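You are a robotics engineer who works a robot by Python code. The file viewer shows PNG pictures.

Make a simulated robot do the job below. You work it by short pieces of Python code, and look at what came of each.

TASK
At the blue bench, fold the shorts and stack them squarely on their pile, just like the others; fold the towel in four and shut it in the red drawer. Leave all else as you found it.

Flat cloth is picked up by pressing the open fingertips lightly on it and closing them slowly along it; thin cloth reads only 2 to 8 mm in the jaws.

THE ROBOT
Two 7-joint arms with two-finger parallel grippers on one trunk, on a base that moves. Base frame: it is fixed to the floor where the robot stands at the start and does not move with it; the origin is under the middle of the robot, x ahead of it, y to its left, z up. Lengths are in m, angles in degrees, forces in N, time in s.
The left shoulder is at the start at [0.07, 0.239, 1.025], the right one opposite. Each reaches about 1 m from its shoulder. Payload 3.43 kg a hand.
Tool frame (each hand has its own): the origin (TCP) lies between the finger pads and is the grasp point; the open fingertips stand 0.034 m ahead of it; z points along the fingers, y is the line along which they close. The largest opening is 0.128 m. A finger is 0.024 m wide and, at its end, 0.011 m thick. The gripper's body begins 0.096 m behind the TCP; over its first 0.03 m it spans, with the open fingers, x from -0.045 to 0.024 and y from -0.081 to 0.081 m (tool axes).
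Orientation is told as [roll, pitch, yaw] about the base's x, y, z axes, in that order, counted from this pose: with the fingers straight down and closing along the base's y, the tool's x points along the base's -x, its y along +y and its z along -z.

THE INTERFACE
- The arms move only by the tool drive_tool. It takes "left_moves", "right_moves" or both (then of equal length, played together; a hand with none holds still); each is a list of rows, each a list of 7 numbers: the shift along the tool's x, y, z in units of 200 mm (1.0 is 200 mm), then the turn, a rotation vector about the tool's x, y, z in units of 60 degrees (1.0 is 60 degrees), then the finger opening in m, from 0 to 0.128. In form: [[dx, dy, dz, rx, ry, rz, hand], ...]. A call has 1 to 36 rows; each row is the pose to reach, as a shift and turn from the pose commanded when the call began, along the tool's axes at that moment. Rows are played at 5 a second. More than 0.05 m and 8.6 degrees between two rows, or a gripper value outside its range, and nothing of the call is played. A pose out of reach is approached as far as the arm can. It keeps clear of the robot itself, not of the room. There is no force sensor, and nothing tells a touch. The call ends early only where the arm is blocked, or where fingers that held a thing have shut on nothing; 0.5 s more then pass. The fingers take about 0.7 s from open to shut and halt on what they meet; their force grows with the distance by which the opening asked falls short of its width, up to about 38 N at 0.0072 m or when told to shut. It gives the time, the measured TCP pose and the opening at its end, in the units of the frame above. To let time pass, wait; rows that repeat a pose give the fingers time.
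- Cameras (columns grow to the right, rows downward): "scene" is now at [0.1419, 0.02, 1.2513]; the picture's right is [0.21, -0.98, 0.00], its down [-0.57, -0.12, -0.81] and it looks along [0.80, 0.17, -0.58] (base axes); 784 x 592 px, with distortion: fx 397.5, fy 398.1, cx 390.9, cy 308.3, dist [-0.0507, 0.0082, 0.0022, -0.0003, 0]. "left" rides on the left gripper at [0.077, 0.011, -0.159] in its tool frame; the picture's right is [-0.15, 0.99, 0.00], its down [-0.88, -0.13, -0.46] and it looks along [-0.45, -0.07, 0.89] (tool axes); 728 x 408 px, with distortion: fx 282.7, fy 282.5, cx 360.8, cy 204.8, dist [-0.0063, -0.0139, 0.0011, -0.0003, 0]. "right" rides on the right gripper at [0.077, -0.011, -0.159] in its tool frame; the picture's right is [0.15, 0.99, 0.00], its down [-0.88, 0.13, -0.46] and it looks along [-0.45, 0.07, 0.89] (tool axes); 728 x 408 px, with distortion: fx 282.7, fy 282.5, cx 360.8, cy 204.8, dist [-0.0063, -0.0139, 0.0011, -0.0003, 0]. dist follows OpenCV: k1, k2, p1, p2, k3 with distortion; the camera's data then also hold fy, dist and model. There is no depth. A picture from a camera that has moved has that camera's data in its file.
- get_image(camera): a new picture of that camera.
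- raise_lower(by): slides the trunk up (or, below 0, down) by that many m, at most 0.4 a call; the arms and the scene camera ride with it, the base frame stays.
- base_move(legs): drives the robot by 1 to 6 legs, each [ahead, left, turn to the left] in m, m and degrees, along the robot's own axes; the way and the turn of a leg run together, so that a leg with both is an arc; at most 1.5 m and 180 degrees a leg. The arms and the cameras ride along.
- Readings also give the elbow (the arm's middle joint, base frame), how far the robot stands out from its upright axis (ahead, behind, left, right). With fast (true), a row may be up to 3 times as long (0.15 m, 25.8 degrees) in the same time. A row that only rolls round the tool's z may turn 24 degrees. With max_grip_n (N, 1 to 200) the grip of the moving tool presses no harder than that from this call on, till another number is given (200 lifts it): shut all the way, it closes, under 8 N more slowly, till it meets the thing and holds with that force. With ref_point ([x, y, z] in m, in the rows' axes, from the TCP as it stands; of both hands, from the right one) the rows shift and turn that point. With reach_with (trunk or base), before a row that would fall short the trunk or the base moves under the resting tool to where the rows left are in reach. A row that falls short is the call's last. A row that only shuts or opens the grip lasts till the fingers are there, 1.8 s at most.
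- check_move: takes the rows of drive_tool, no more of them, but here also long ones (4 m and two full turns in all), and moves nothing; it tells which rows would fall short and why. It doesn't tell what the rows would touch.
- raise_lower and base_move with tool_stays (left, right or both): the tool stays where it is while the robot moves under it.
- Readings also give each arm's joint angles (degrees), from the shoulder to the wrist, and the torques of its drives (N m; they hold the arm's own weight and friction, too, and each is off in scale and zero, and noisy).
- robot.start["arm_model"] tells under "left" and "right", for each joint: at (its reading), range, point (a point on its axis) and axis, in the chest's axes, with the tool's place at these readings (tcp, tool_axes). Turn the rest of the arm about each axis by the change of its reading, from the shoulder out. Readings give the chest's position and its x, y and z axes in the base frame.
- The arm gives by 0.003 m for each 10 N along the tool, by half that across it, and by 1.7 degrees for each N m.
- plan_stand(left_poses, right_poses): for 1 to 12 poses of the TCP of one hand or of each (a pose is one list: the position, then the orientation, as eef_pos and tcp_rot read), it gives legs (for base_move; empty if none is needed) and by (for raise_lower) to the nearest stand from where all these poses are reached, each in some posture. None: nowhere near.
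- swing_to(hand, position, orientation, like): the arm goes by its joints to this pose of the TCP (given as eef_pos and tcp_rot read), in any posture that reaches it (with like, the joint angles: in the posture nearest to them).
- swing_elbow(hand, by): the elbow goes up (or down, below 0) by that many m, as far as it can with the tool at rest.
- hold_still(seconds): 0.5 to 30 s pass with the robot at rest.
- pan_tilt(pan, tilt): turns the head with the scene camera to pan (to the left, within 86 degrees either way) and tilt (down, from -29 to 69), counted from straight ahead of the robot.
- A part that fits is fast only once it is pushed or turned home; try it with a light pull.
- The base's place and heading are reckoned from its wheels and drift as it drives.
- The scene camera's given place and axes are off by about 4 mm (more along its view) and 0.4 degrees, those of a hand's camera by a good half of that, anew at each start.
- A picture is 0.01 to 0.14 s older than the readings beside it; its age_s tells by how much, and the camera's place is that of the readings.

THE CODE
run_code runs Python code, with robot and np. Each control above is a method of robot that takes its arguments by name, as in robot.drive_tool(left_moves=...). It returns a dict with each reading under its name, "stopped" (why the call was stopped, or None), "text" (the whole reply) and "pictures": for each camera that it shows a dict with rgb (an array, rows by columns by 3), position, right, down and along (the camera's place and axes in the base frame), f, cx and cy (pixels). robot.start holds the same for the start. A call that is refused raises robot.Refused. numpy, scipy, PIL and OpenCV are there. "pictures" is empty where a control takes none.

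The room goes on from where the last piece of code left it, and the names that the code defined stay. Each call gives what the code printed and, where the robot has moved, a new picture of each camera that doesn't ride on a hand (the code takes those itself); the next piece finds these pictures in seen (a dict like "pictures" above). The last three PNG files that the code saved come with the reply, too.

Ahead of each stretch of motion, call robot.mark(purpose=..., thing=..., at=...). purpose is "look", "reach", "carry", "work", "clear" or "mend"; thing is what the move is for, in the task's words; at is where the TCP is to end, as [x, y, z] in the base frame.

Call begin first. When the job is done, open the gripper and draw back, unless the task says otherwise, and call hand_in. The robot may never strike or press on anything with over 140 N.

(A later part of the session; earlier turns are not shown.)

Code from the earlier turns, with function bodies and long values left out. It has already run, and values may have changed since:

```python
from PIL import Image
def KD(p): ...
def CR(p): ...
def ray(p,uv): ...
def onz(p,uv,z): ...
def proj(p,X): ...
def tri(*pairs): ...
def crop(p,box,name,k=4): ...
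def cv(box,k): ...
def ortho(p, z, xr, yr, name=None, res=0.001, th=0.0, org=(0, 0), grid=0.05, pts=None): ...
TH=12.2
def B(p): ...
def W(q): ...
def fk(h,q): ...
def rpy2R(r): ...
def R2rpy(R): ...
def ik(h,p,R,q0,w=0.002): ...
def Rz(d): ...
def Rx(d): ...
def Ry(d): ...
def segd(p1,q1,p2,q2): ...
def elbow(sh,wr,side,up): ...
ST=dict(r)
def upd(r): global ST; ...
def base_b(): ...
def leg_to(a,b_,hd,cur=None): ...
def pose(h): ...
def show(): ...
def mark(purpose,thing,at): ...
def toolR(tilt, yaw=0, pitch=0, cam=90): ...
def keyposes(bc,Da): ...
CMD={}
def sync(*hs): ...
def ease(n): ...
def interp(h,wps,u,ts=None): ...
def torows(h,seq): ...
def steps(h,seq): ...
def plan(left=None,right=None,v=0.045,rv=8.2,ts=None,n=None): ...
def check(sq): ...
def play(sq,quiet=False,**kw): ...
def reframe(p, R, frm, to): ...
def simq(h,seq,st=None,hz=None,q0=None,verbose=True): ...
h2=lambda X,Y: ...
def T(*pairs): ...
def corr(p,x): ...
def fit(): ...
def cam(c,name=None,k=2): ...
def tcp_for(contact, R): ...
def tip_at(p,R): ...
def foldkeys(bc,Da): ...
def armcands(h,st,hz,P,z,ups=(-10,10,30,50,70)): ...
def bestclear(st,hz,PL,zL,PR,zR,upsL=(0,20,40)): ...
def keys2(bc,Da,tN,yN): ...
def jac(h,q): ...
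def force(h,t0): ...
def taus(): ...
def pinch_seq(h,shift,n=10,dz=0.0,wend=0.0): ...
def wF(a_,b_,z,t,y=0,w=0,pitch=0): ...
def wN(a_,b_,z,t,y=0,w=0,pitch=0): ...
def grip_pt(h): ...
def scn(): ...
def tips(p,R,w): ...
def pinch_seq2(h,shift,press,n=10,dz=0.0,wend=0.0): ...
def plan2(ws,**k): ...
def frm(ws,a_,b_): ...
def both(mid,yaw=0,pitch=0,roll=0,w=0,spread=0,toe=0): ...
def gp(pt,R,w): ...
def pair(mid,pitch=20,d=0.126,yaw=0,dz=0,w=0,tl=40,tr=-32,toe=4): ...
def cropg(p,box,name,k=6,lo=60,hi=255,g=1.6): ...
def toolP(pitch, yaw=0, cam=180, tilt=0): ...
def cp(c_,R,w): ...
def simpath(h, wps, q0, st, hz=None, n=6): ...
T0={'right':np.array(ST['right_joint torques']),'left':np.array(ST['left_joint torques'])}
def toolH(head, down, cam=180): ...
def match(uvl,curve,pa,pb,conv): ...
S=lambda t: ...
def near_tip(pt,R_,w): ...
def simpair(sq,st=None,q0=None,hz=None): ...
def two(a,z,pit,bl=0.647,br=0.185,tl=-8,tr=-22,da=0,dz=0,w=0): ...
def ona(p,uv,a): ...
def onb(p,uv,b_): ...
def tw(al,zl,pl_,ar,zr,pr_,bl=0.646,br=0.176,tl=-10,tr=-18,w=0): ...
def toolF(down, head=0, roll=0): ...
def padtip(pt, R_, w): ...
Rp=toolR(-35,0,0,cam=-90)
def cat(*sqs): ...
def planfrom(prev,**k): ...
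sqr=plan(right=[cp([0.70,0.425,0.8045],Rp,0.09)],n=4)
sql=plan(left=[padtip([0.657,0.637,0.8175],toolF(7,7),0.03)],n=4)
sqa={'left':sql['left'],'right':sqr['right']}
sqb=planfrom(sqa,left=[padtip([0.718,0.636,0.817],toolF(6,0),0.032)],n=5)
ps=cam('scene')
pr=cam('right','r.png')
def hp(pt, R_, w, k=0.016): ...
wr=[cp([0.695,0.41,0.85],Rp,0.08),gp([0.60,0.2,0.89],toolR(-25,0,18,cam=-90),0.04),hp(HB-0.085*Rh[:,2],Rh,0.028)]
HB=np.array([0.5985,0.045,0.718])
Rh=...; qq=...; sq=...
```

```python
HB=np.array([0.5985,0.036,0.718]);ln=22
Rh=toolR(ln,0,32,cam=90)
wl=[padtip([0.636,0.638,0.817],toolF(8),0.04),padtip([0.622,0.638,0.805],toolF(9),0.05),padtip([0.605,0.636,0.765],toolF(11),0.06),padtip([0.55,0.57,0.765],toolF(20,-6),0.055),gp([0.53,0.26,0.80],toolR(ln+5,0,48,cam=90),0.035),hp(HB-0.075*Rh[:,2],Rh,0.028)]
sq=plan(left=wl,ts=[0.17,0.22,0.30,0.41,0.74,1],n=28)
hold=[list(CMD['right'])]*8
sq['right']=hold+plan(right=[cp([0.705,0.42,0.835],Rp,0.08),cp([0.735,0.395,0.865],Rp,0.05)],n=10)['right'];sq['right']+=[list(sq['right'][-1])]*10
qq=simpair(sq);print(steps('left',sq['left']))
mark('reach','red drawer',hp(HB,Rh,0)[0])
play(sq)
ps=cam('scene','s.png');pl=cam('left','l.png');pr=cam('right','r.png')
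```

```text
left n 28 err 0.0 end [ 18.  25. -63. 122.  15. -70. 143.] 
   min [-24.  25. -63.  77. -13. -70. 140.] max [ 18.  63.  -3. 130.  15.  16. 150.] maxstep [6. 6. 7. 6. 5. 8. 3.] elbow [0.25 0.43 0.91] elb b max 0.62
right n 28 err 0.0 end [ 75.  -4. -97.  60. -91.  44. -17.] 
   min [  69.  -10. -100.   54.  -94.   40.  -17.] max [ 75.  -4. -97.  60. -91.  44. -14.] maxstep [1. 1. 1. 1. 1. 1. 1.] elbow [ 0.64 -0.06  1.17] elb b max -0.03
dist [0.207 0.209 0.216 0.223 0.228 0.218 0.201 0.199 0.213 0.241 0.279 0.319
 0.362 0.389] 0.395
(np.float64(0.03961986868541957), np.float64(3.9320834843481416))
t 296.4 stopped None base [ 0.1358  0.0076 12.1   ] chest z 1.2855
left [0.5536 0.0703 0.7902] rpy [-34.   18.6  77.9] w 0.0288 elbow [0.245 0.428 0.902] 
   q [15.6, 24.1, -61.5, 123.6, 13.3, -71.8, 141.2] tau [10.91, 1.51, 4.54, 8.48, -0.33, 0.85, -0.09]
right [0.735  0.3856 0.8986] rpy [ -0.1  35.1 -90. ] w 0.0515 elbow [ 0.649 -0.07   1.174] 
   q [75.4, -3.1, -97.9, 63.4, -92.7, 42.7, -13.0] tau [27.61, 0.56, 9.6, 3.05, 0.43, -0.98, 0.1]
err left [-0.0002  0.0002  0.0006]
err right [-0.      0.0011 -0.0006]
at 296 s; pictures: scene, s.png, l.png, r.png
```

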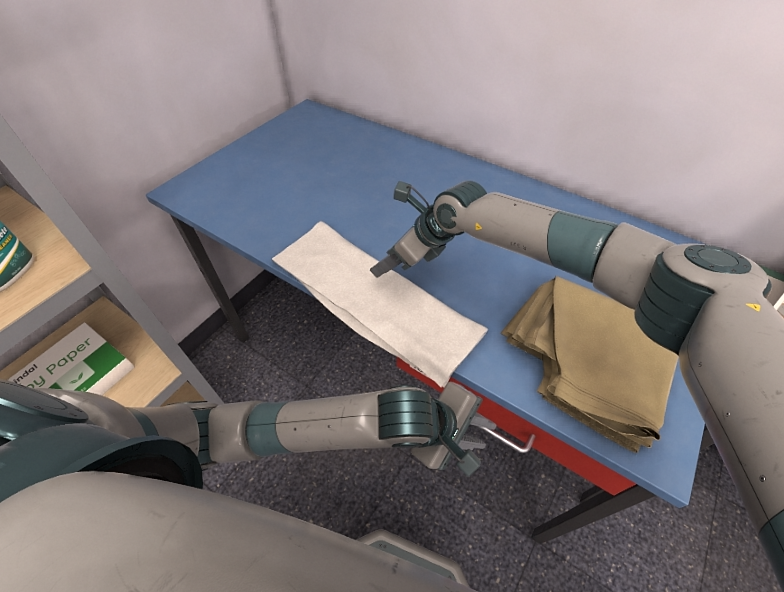

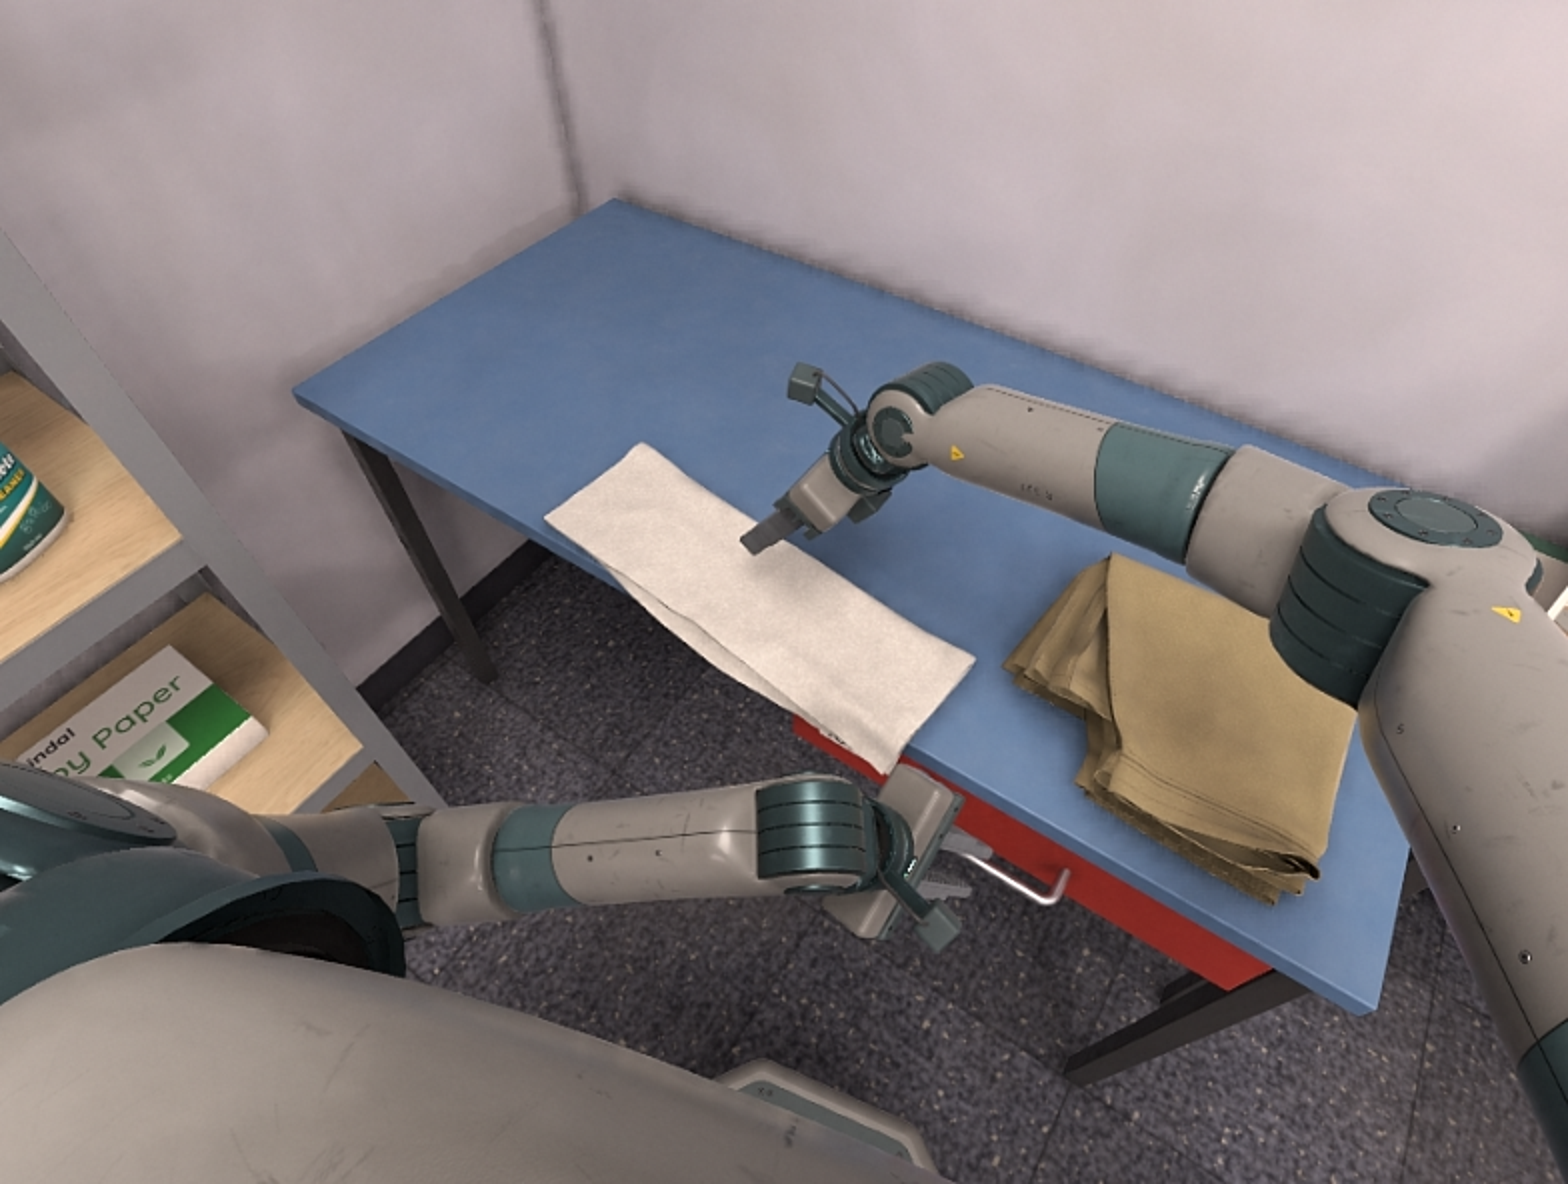

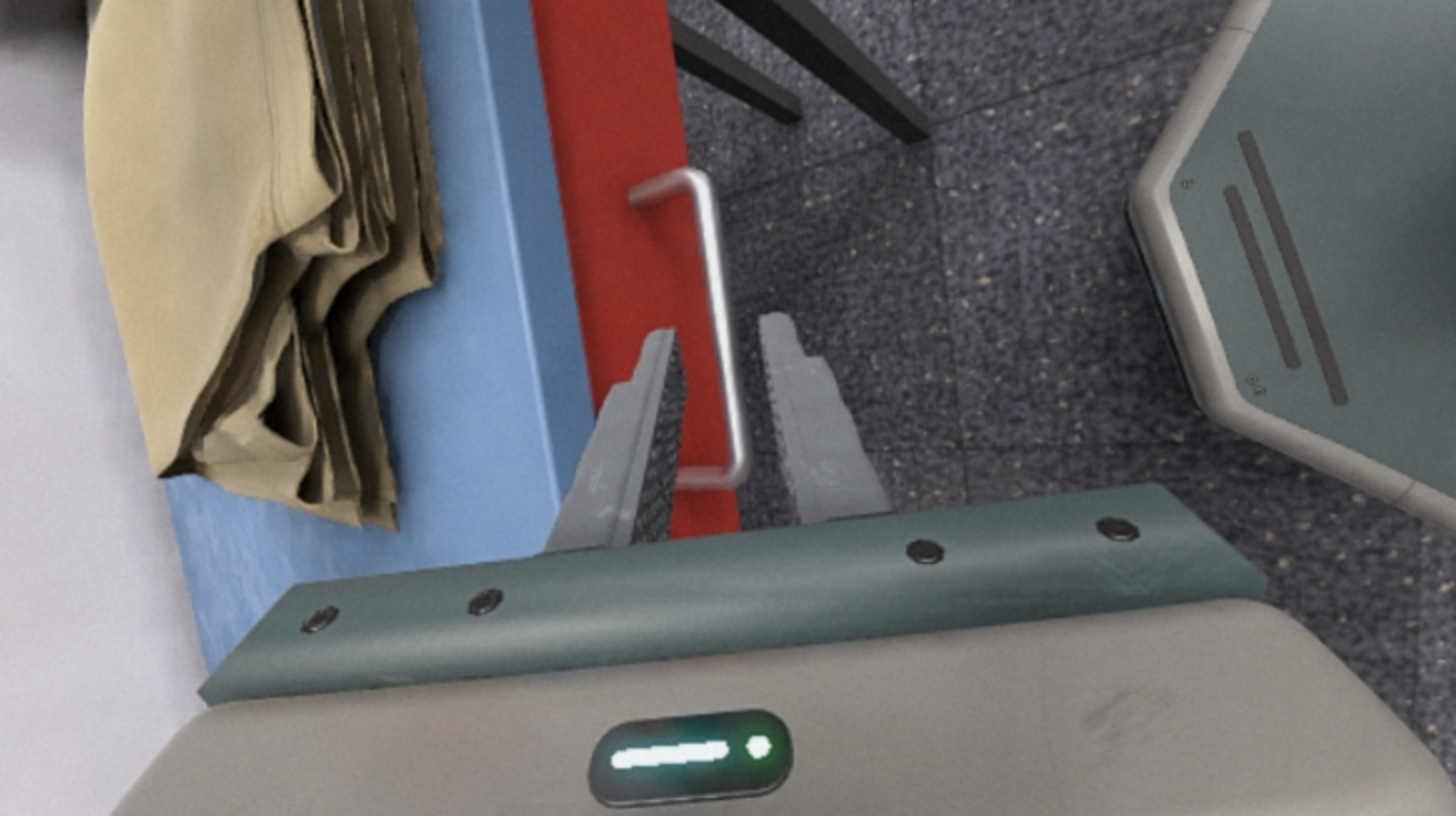

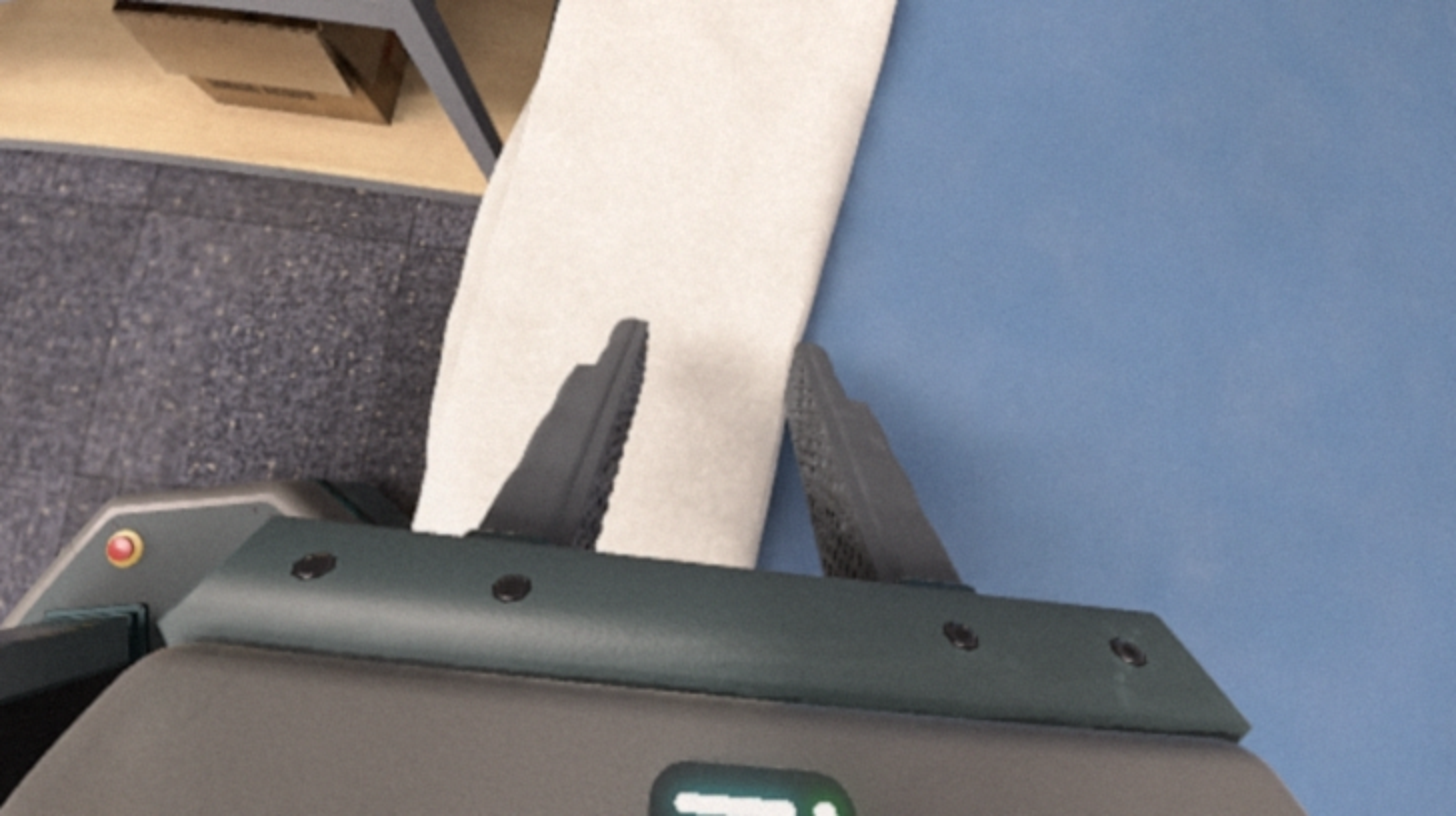

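```python
print([onb(pl,h2(*uv),b_).round(4) for uv,b_ in [((720,330),0.04),((706,210),-0.012),((738,450),0.088)]])
print(T((pl,h2(700,178)),(ps,h2(1052,898))))
sqa=plan(left=[hp(HB,Rh,0.028)],n=5)
sqb=planfrom(sqa,left=[hp(HB,Rh,0.0)],n=3);sqb['left'].append(list(sqb['left'][-1]))
play(cat(sqa,sqb))
T0['left']=np.array(ST['left_joint torques'])
if 0.004<ST['left_opening'] if 'left_opening' in ST else True:
    print([k for k in ST if 'left' in k])
```

```text
[array([0.6535, 0.04  , 0.6461]), array([ 0.6063, -0.012 ,  0.7116]), array([0.5514, 0.088 , 0.7908])]
(array([ 0.6075, -0.025 ,  0.7141]), [0.0022, 0.0022])
t 299.1 stopped None base [ 0.1359  0.0077 12.1   ] chest z 1.2853
left [0.5913 0.0421 0.7314] rpy [-34.3  18.8  78.1] w 0.0117 elbow [0.261 0.393 0.892] 
   q [16.4, 19.0, -62.8, 109.5, 11.8, -62.5, 139.5] tau [9.15, 0.45, 2.5, 7.1, 0.23, -0.11, -0.39]
right [0.7351 0.3855 0.8984] rpy [ -0.1  35.1 -90. ] w 0.0515 elbow [ 0.649 -0.07   1.174] 
   q [75.4, -3.1, -97.9, 63.5, -92.7, 42.7, -13.0] tau [28.16, 0.18, 9.71, 3.43, 0.34, -1.02, 0.13]
err left [0.0007 0.0001 0.0008]
['left_eef_pos', 'left_tcp_rot', 'left_width', 'left_joint angles', 'left_joint torques', 'left_elbow', 'trunk travel left (down, up)', "left joints allow a turn about the tool's z of"]
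at 299 s; pictures: scene
```

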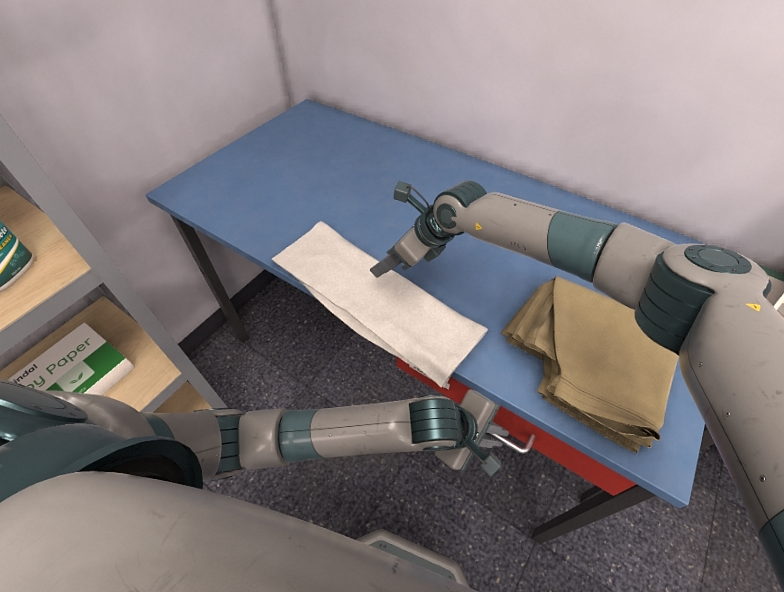

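```python
wl=[hp(HB-[0.08,0,0],toolR(ln,0,30,cam=90),0),hp(HB-[0.2,0,0],toolR(ln,0,17,cam=90),0)]
sq=plan(left=wl,ts=[0.4,1],n=11);qq=simpair(sq)
mark('work','red drawer',wl[-1][0])
play(sq)
ps=cam('scene','s.png');pl=cam('left','l.png')
```

```text
left n 11 err 0.0 end [  3.  25. -66. 127.  11. -77. 146.] 
   min [  3.  19. -66. 109.   8. -77. 139.] max [ 17.  25. -63. 127.  13. -62. 146.] maxstep [2. 1. 1. 3. 2. 3. 1.] elbow [0.15 0.41 0.89] elb b max 0.41
t 301.8 stopped None base [ 0.1358  0.0077 12.1   ] chest z 1.2858
left [0.3973 0.0415 0.734 ] rpy [-19.4  21.4  83.3] w 0.0117 elbow [0.151 0.414 0.887] 
   q [2.3, 25.3, -67.0, 127.8, 8.7, -76.5, 146.6] tau [0.37, 4.56, -0.89, 6.63, 1.32, -1.84, -0.09]
right [0.7351 0.3853 0.8985] rpy [ -0.1  35.1 -90. ] w 0.0515 elbow [ 0.649 -0.07   1.174] 
   q [75.3, -3.1, -97.9, 63.3, -92.6, 42.7, -13.1] tau [27.92, -0.68, 9.67, 2.75, 0.37, -1.0, 0.1]
err left [ 0.0032 -0.0005  0.0018]
at 302 s; pictures: scene, s.png, l.png
```

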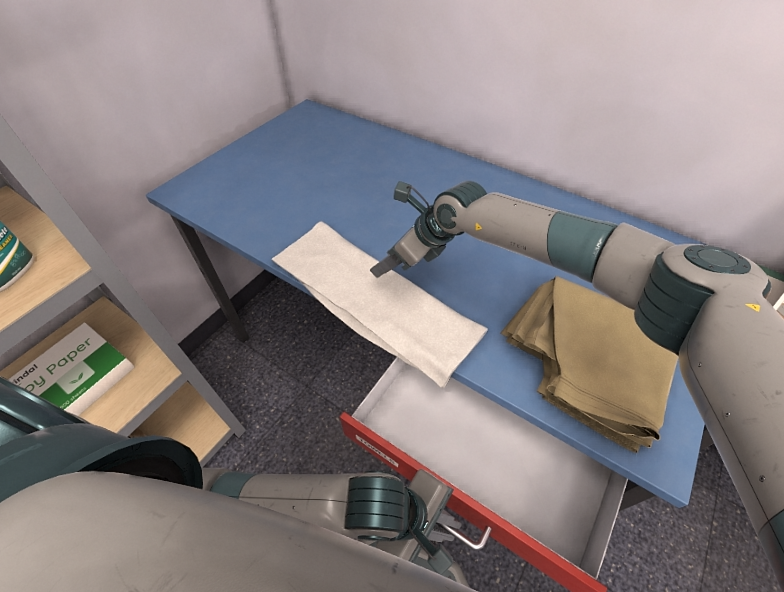

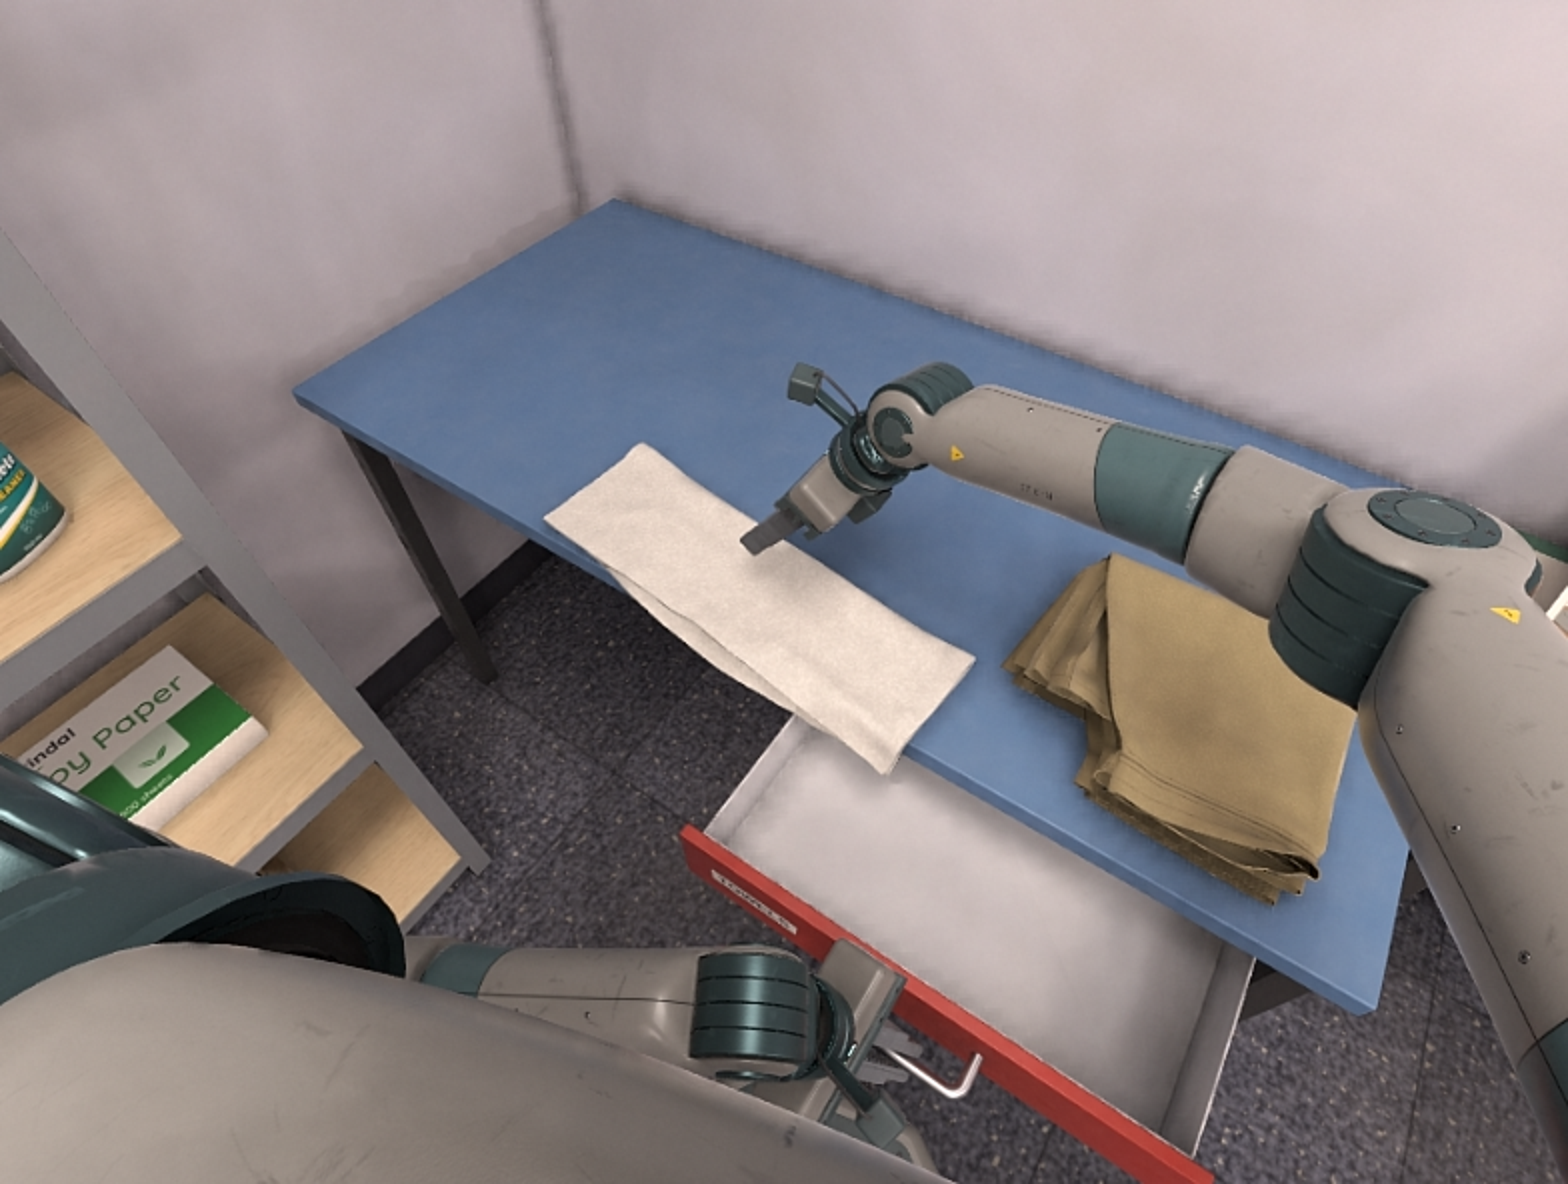

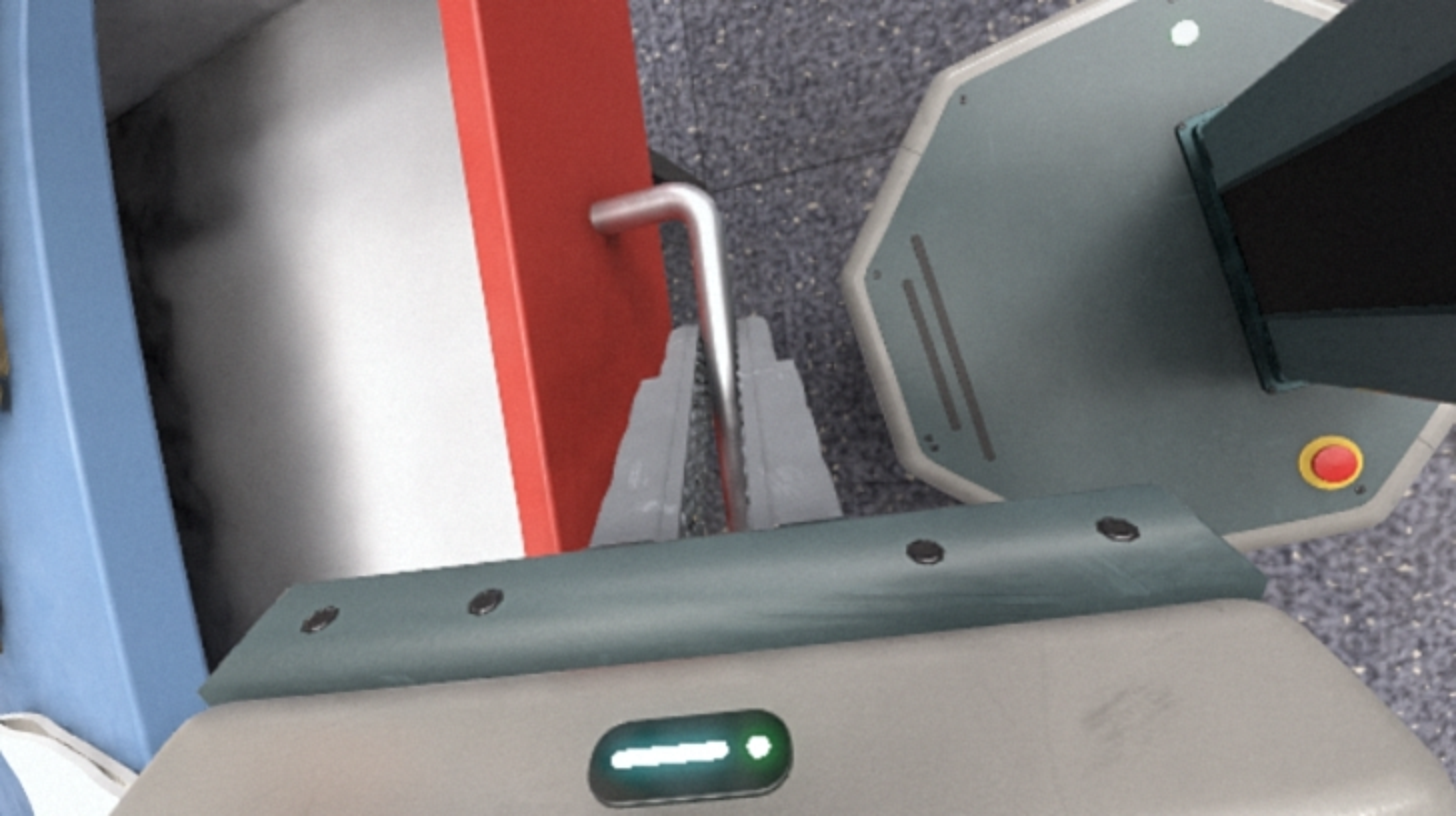

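```python
acc=np.mean([cam('left')['rgb'].astype(float) for i in range(4)],axis=0)
Image.fromarray(np.clip((acc/255)**0.4*330-50,0,255).astype(np.uint8)).crop((0,0,300,408)).resize((900,1224),Image.BICUBIC).save('b.png')
crop(ps,(320,340,660,592),'a.png',4)
print('panel top',[ona(pl,h2(*uv),a).round(3) for uv,a in [((510,250),0.441),((474,250),0.459)]])
print('panel corner',[ona(ps,h2(*uv),0.441).round(3) for uv in [(680,834),(686,868)]])
print('under-bench limit',B(onz(pl,h2(150,330),0.68)).round(3))
print('left wall top',[B(onz(ps,h2(*uv),0.76)).round(3) for uv in [(705,832),(793,717)]],'right wall top',[B(onz(ps,h2(*uv),0.76)).round(3) for uv in [(1195,1153),(1254,958)]])
# right wall's foot: seen by both cameras
ft=np.array([(1163,1128),(1192,1030),(1222,945)],float)
print([match(h2(*uv),ft,pl,ps,h2) for uv in [(290,5),(220,52)]])
print('left foot',[B(onz(ps,h2(*uv),0.68)).round(3) for uv in [(722,845),(805,735)]])
print(force('left',T0['left']))
```

```text
panel top [array([ 0.441, -0.007,  0.771]), array([ 0.459, -0.011,  0.766])]
panel corner [array([0.441, 0.299, 0.77 ]), array([0.441, 0.303, 0.672])]
under-bench limit [ 0.84  -0.044  0.68 ]
left wall top [array([0.459, 0.284, 0.76 ]), array([0.612, 0.285, 0.76 ])] right wall top [array([ 0.465, -0.195,  0.76 ]), array([ 0.64 , -0.193,  0.76 ])]
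[(array([ 0.6326, -0.1864,  0.6874]), [0.0004, 0.0004]), (array([ 0.6692, -0.1758,  0.7021]), [0.008, 0.008])]
left foot [array([0.48 , 0.285, 0.68 ]), array([0.64 , 0.285, 0.68 ])]
[ 9.9 -4.4 -0.7]
at 302 s; pictures: b.png, a.png
```

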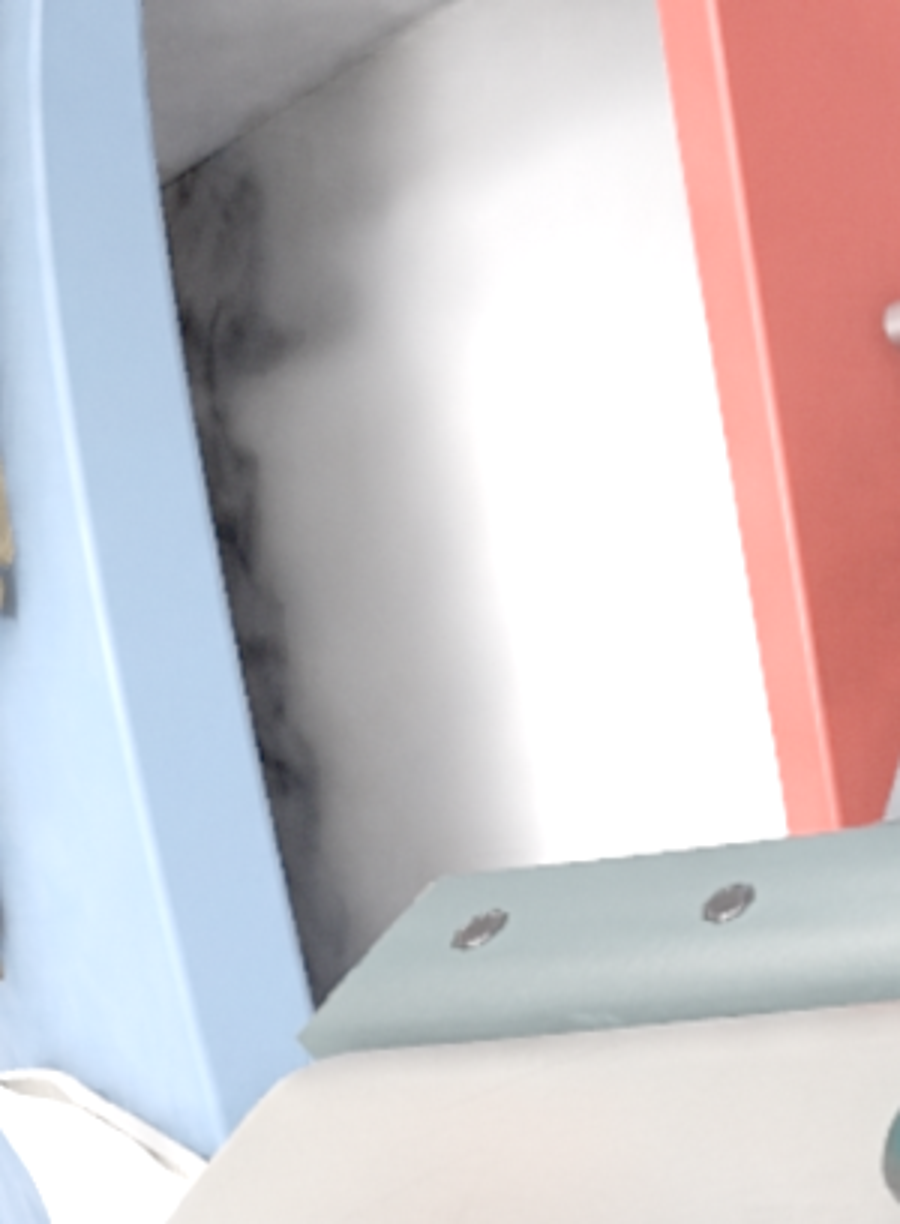

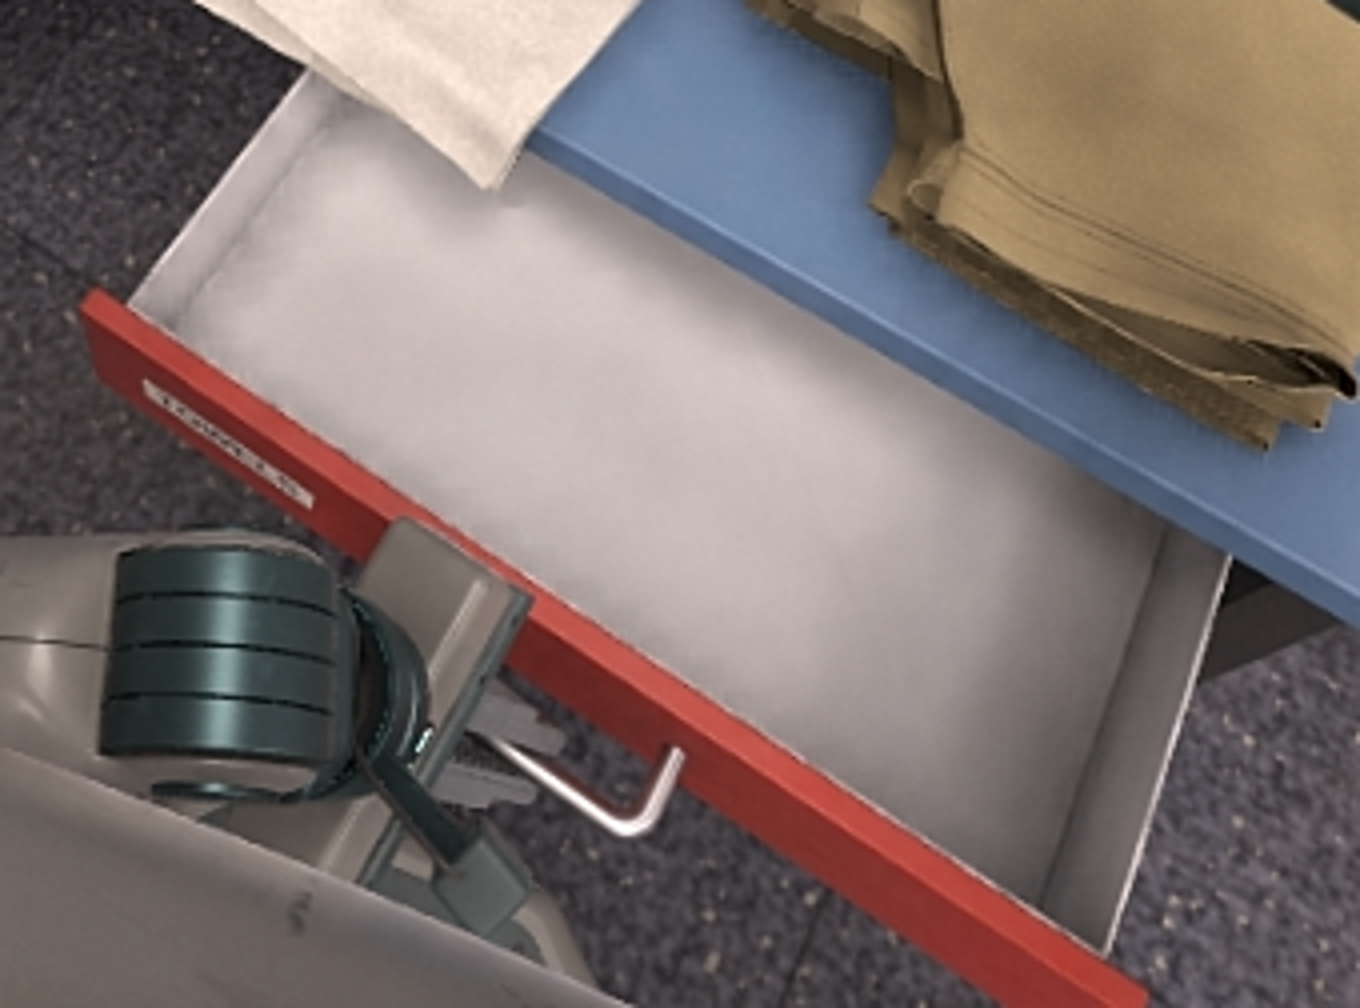

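```python
import inspect
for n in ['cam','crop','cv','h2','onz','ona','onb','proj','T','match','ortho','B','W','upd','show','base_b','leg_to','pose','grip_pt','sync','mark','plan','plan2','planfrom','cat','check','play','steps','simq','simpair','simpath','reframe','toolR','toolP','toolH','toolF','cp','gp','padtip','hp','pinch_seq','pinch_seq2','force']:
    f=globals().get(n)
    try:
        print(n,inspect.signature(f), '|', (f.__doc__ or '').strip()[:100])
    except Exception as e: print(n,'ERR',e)
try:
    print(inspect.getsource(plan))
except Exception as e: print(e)
show()
ps=cam('scene','s.png'); pl=cam('left','l.png'); pr=cam('right','r.png')
```

```text
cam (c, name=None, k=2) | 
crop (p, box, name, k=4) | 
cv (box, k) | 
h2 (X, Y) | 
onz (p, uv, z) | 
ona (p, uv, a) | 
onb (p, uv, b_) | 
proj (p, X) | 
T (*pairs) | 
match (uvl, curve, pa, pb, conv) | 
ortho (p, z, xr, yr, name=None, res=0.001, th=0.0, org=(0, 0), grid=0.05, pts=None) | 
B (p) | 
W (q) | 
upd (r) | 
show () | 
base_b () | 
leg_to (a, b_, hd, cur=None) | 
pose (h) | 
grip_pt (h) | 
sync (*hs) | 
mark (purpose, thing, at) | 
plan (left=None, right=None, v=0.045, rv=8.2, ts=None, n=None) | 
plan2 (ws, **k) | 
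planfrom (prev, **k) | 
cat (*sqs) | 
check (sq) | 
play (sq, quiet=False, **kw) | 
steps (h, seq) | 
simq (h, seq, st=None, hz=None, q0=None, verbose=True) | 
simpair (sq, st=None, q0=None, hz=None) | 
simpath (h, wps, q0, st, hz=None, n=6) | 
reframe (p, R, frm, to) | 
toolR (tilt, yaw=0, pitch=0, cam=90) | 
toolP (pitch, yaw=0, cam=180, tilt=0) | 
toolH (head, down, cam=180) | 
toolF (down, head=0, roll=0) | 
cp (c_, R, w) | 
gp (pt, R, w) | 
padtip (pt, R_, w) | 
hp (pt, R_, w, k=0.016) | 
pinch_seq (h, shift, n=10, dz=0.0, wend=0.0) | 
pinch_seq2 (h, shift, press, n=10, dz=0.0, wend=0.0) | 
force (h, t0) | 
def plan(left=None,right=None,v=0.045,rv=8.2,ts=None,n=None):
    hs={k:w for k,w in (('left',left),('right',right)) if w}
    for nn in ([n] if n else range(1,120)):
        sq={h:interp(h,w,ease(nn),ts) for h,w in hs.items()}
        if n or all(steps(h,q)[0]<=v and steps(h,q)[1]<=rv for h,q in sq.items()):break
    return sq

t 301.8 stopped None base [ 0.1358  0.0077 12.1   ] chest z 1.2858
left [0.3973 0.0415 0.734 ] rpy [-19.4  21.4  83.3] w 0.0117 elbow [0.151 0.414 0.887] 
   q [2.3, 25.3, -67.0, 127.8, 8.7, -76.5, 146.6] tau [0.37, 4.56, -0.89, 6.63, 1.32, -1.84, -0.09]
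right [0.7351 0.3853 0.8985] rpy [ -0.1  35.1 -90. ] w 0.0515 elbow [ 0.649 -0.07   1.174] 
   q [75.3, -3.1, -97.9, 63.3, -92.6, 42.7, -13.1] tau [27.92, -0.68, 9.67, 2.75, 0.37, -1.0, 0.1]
at 302 s; pictures: s.png, l.png, r.png
```

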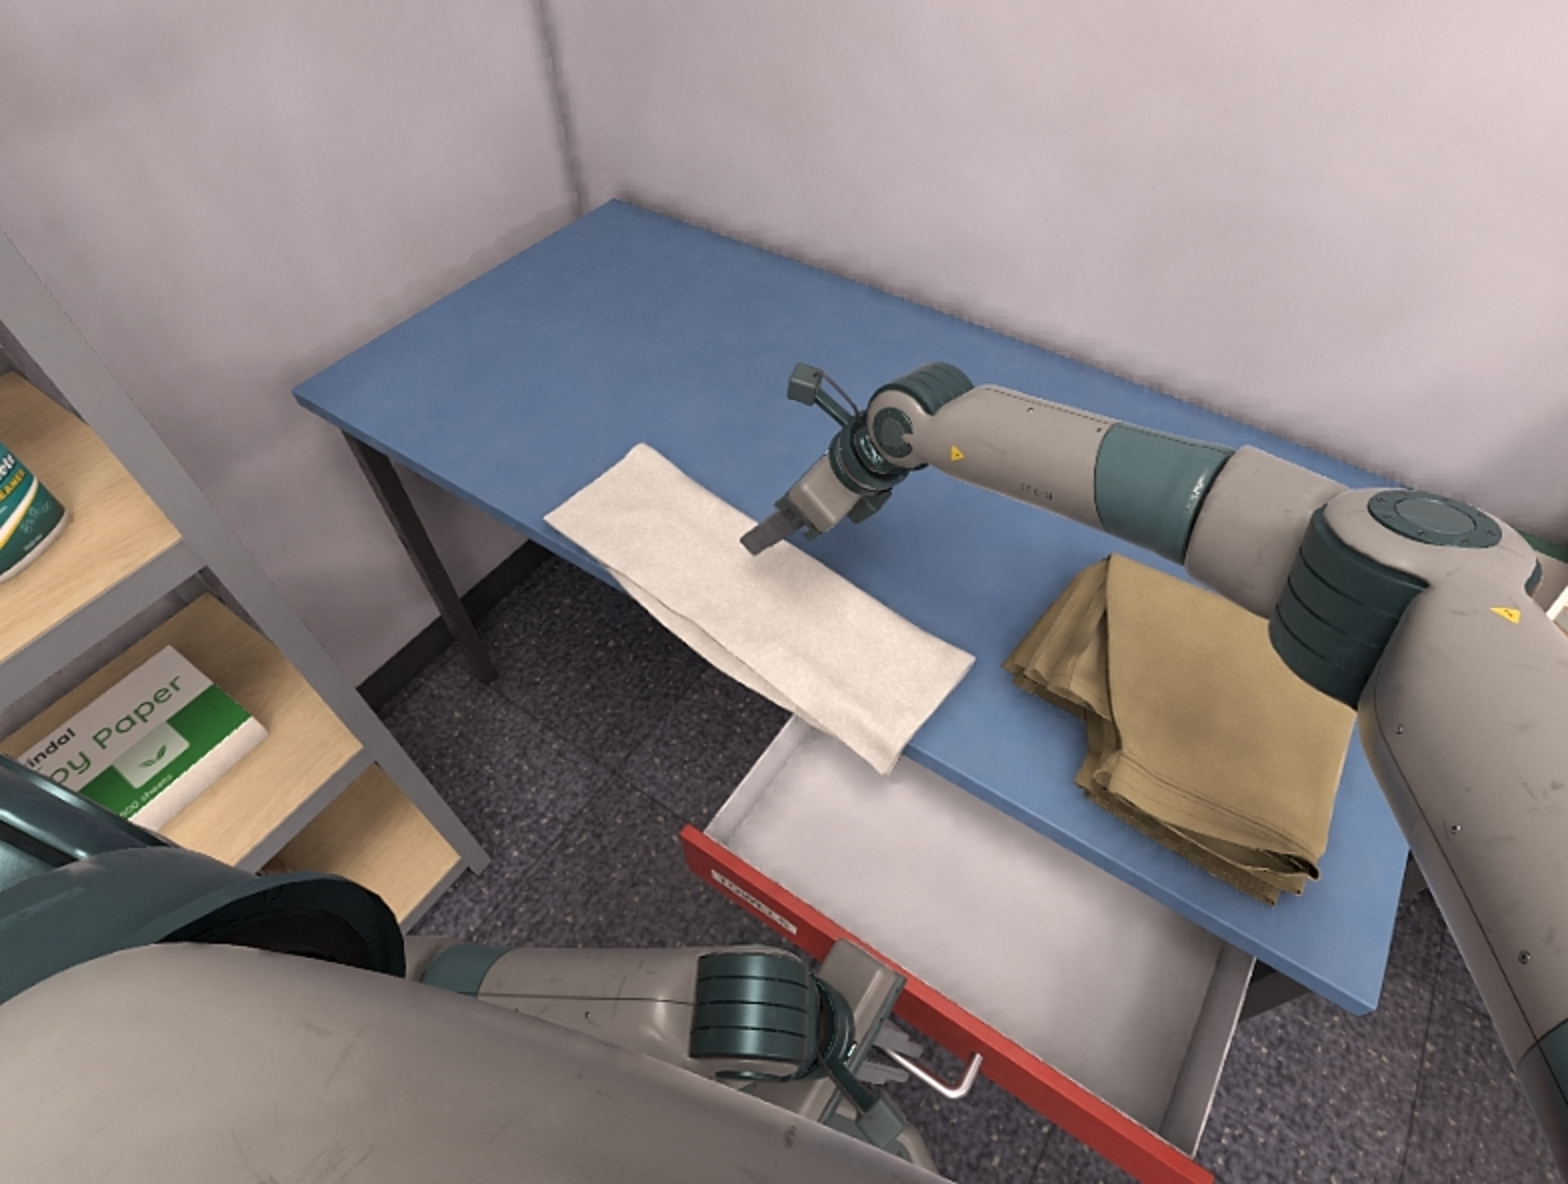

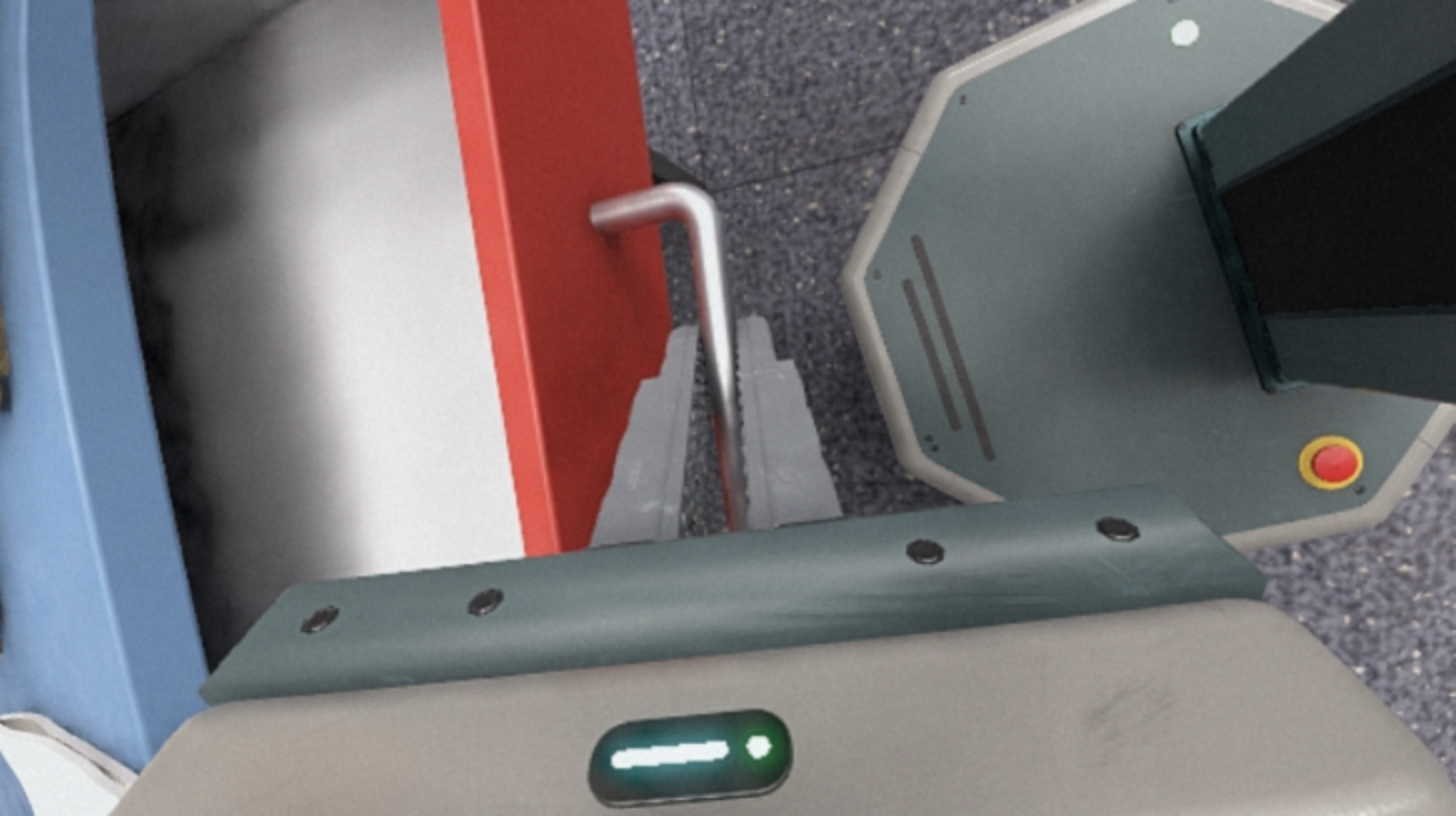

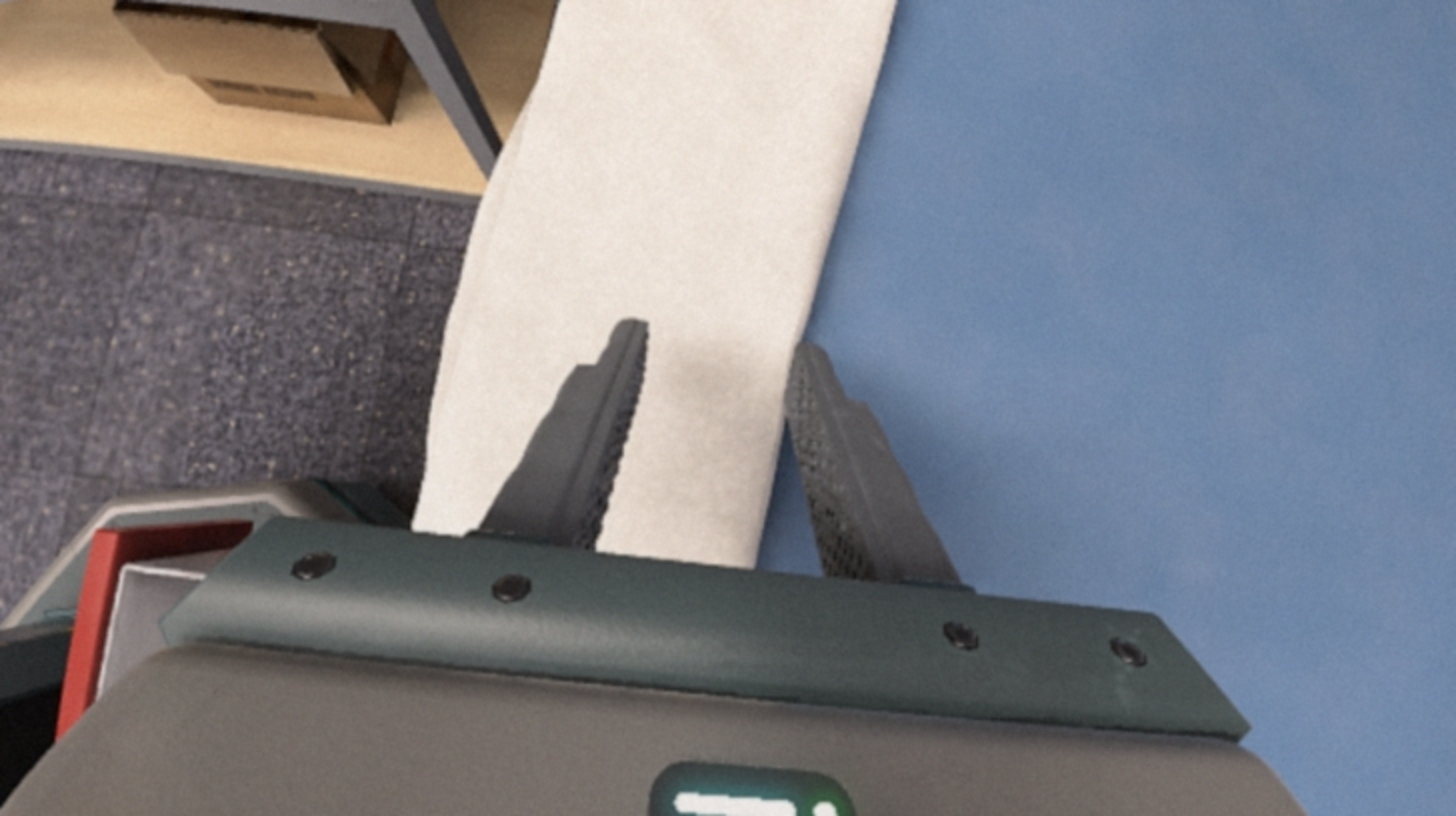

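```python
sq=plan(left=[hp(HB-[0.30,0,0],toolR(22,0,9,cam=90),0)],v=0.015)
simpair(sq);check(sq)
q=ST['left_joint angles'];o=fk('left',q);print(np.round(o[2],3),np.round(o[0],3))
print(CMD['left'][0],T0)
_=ortho(ps,0.805,(0.5,0.9),(0.05,0.75),'o.png',res=0.0005,th=TH)
```

```text
left n 10 err 0.0 end [ -4.  28. -69. 133.   9. -81. 150.] 
   min [ -4.  25. -69. 127.   9. -81. 146.] max [  3.  28. -67. 133.  11. -77. 150.] maxstep [1. 0. 0. 1. 0. 1. 0.] elbow [0.1  0.42 0.89] elb b max 0.42
10 rows: every row is in reach
[[ 0.066  0.162  0.001]
 [ 0.066  0.238  0.001]
 [ 0.071  0.293 -0.115]
 [ 0.096  0.395 -0.398]
 [ 0.138  0.29  -0.401]
 [ 0.206  0.079 -0.343]
 [ 0.217  0.056 -0.391]] [ 0.254 -0.022 -0.55 ]
[0.3942 0.042  0.7322] {'right': array([26.96, -0.34,  9.48,  3.53,  0.24, -1.12,  0.09]), 'left': array([ 9.15,  0.45,  2.5 ,  7.1 ,  0.23, -0.11, -0.39])}
at 302 s; pictures: scene, o.png
```

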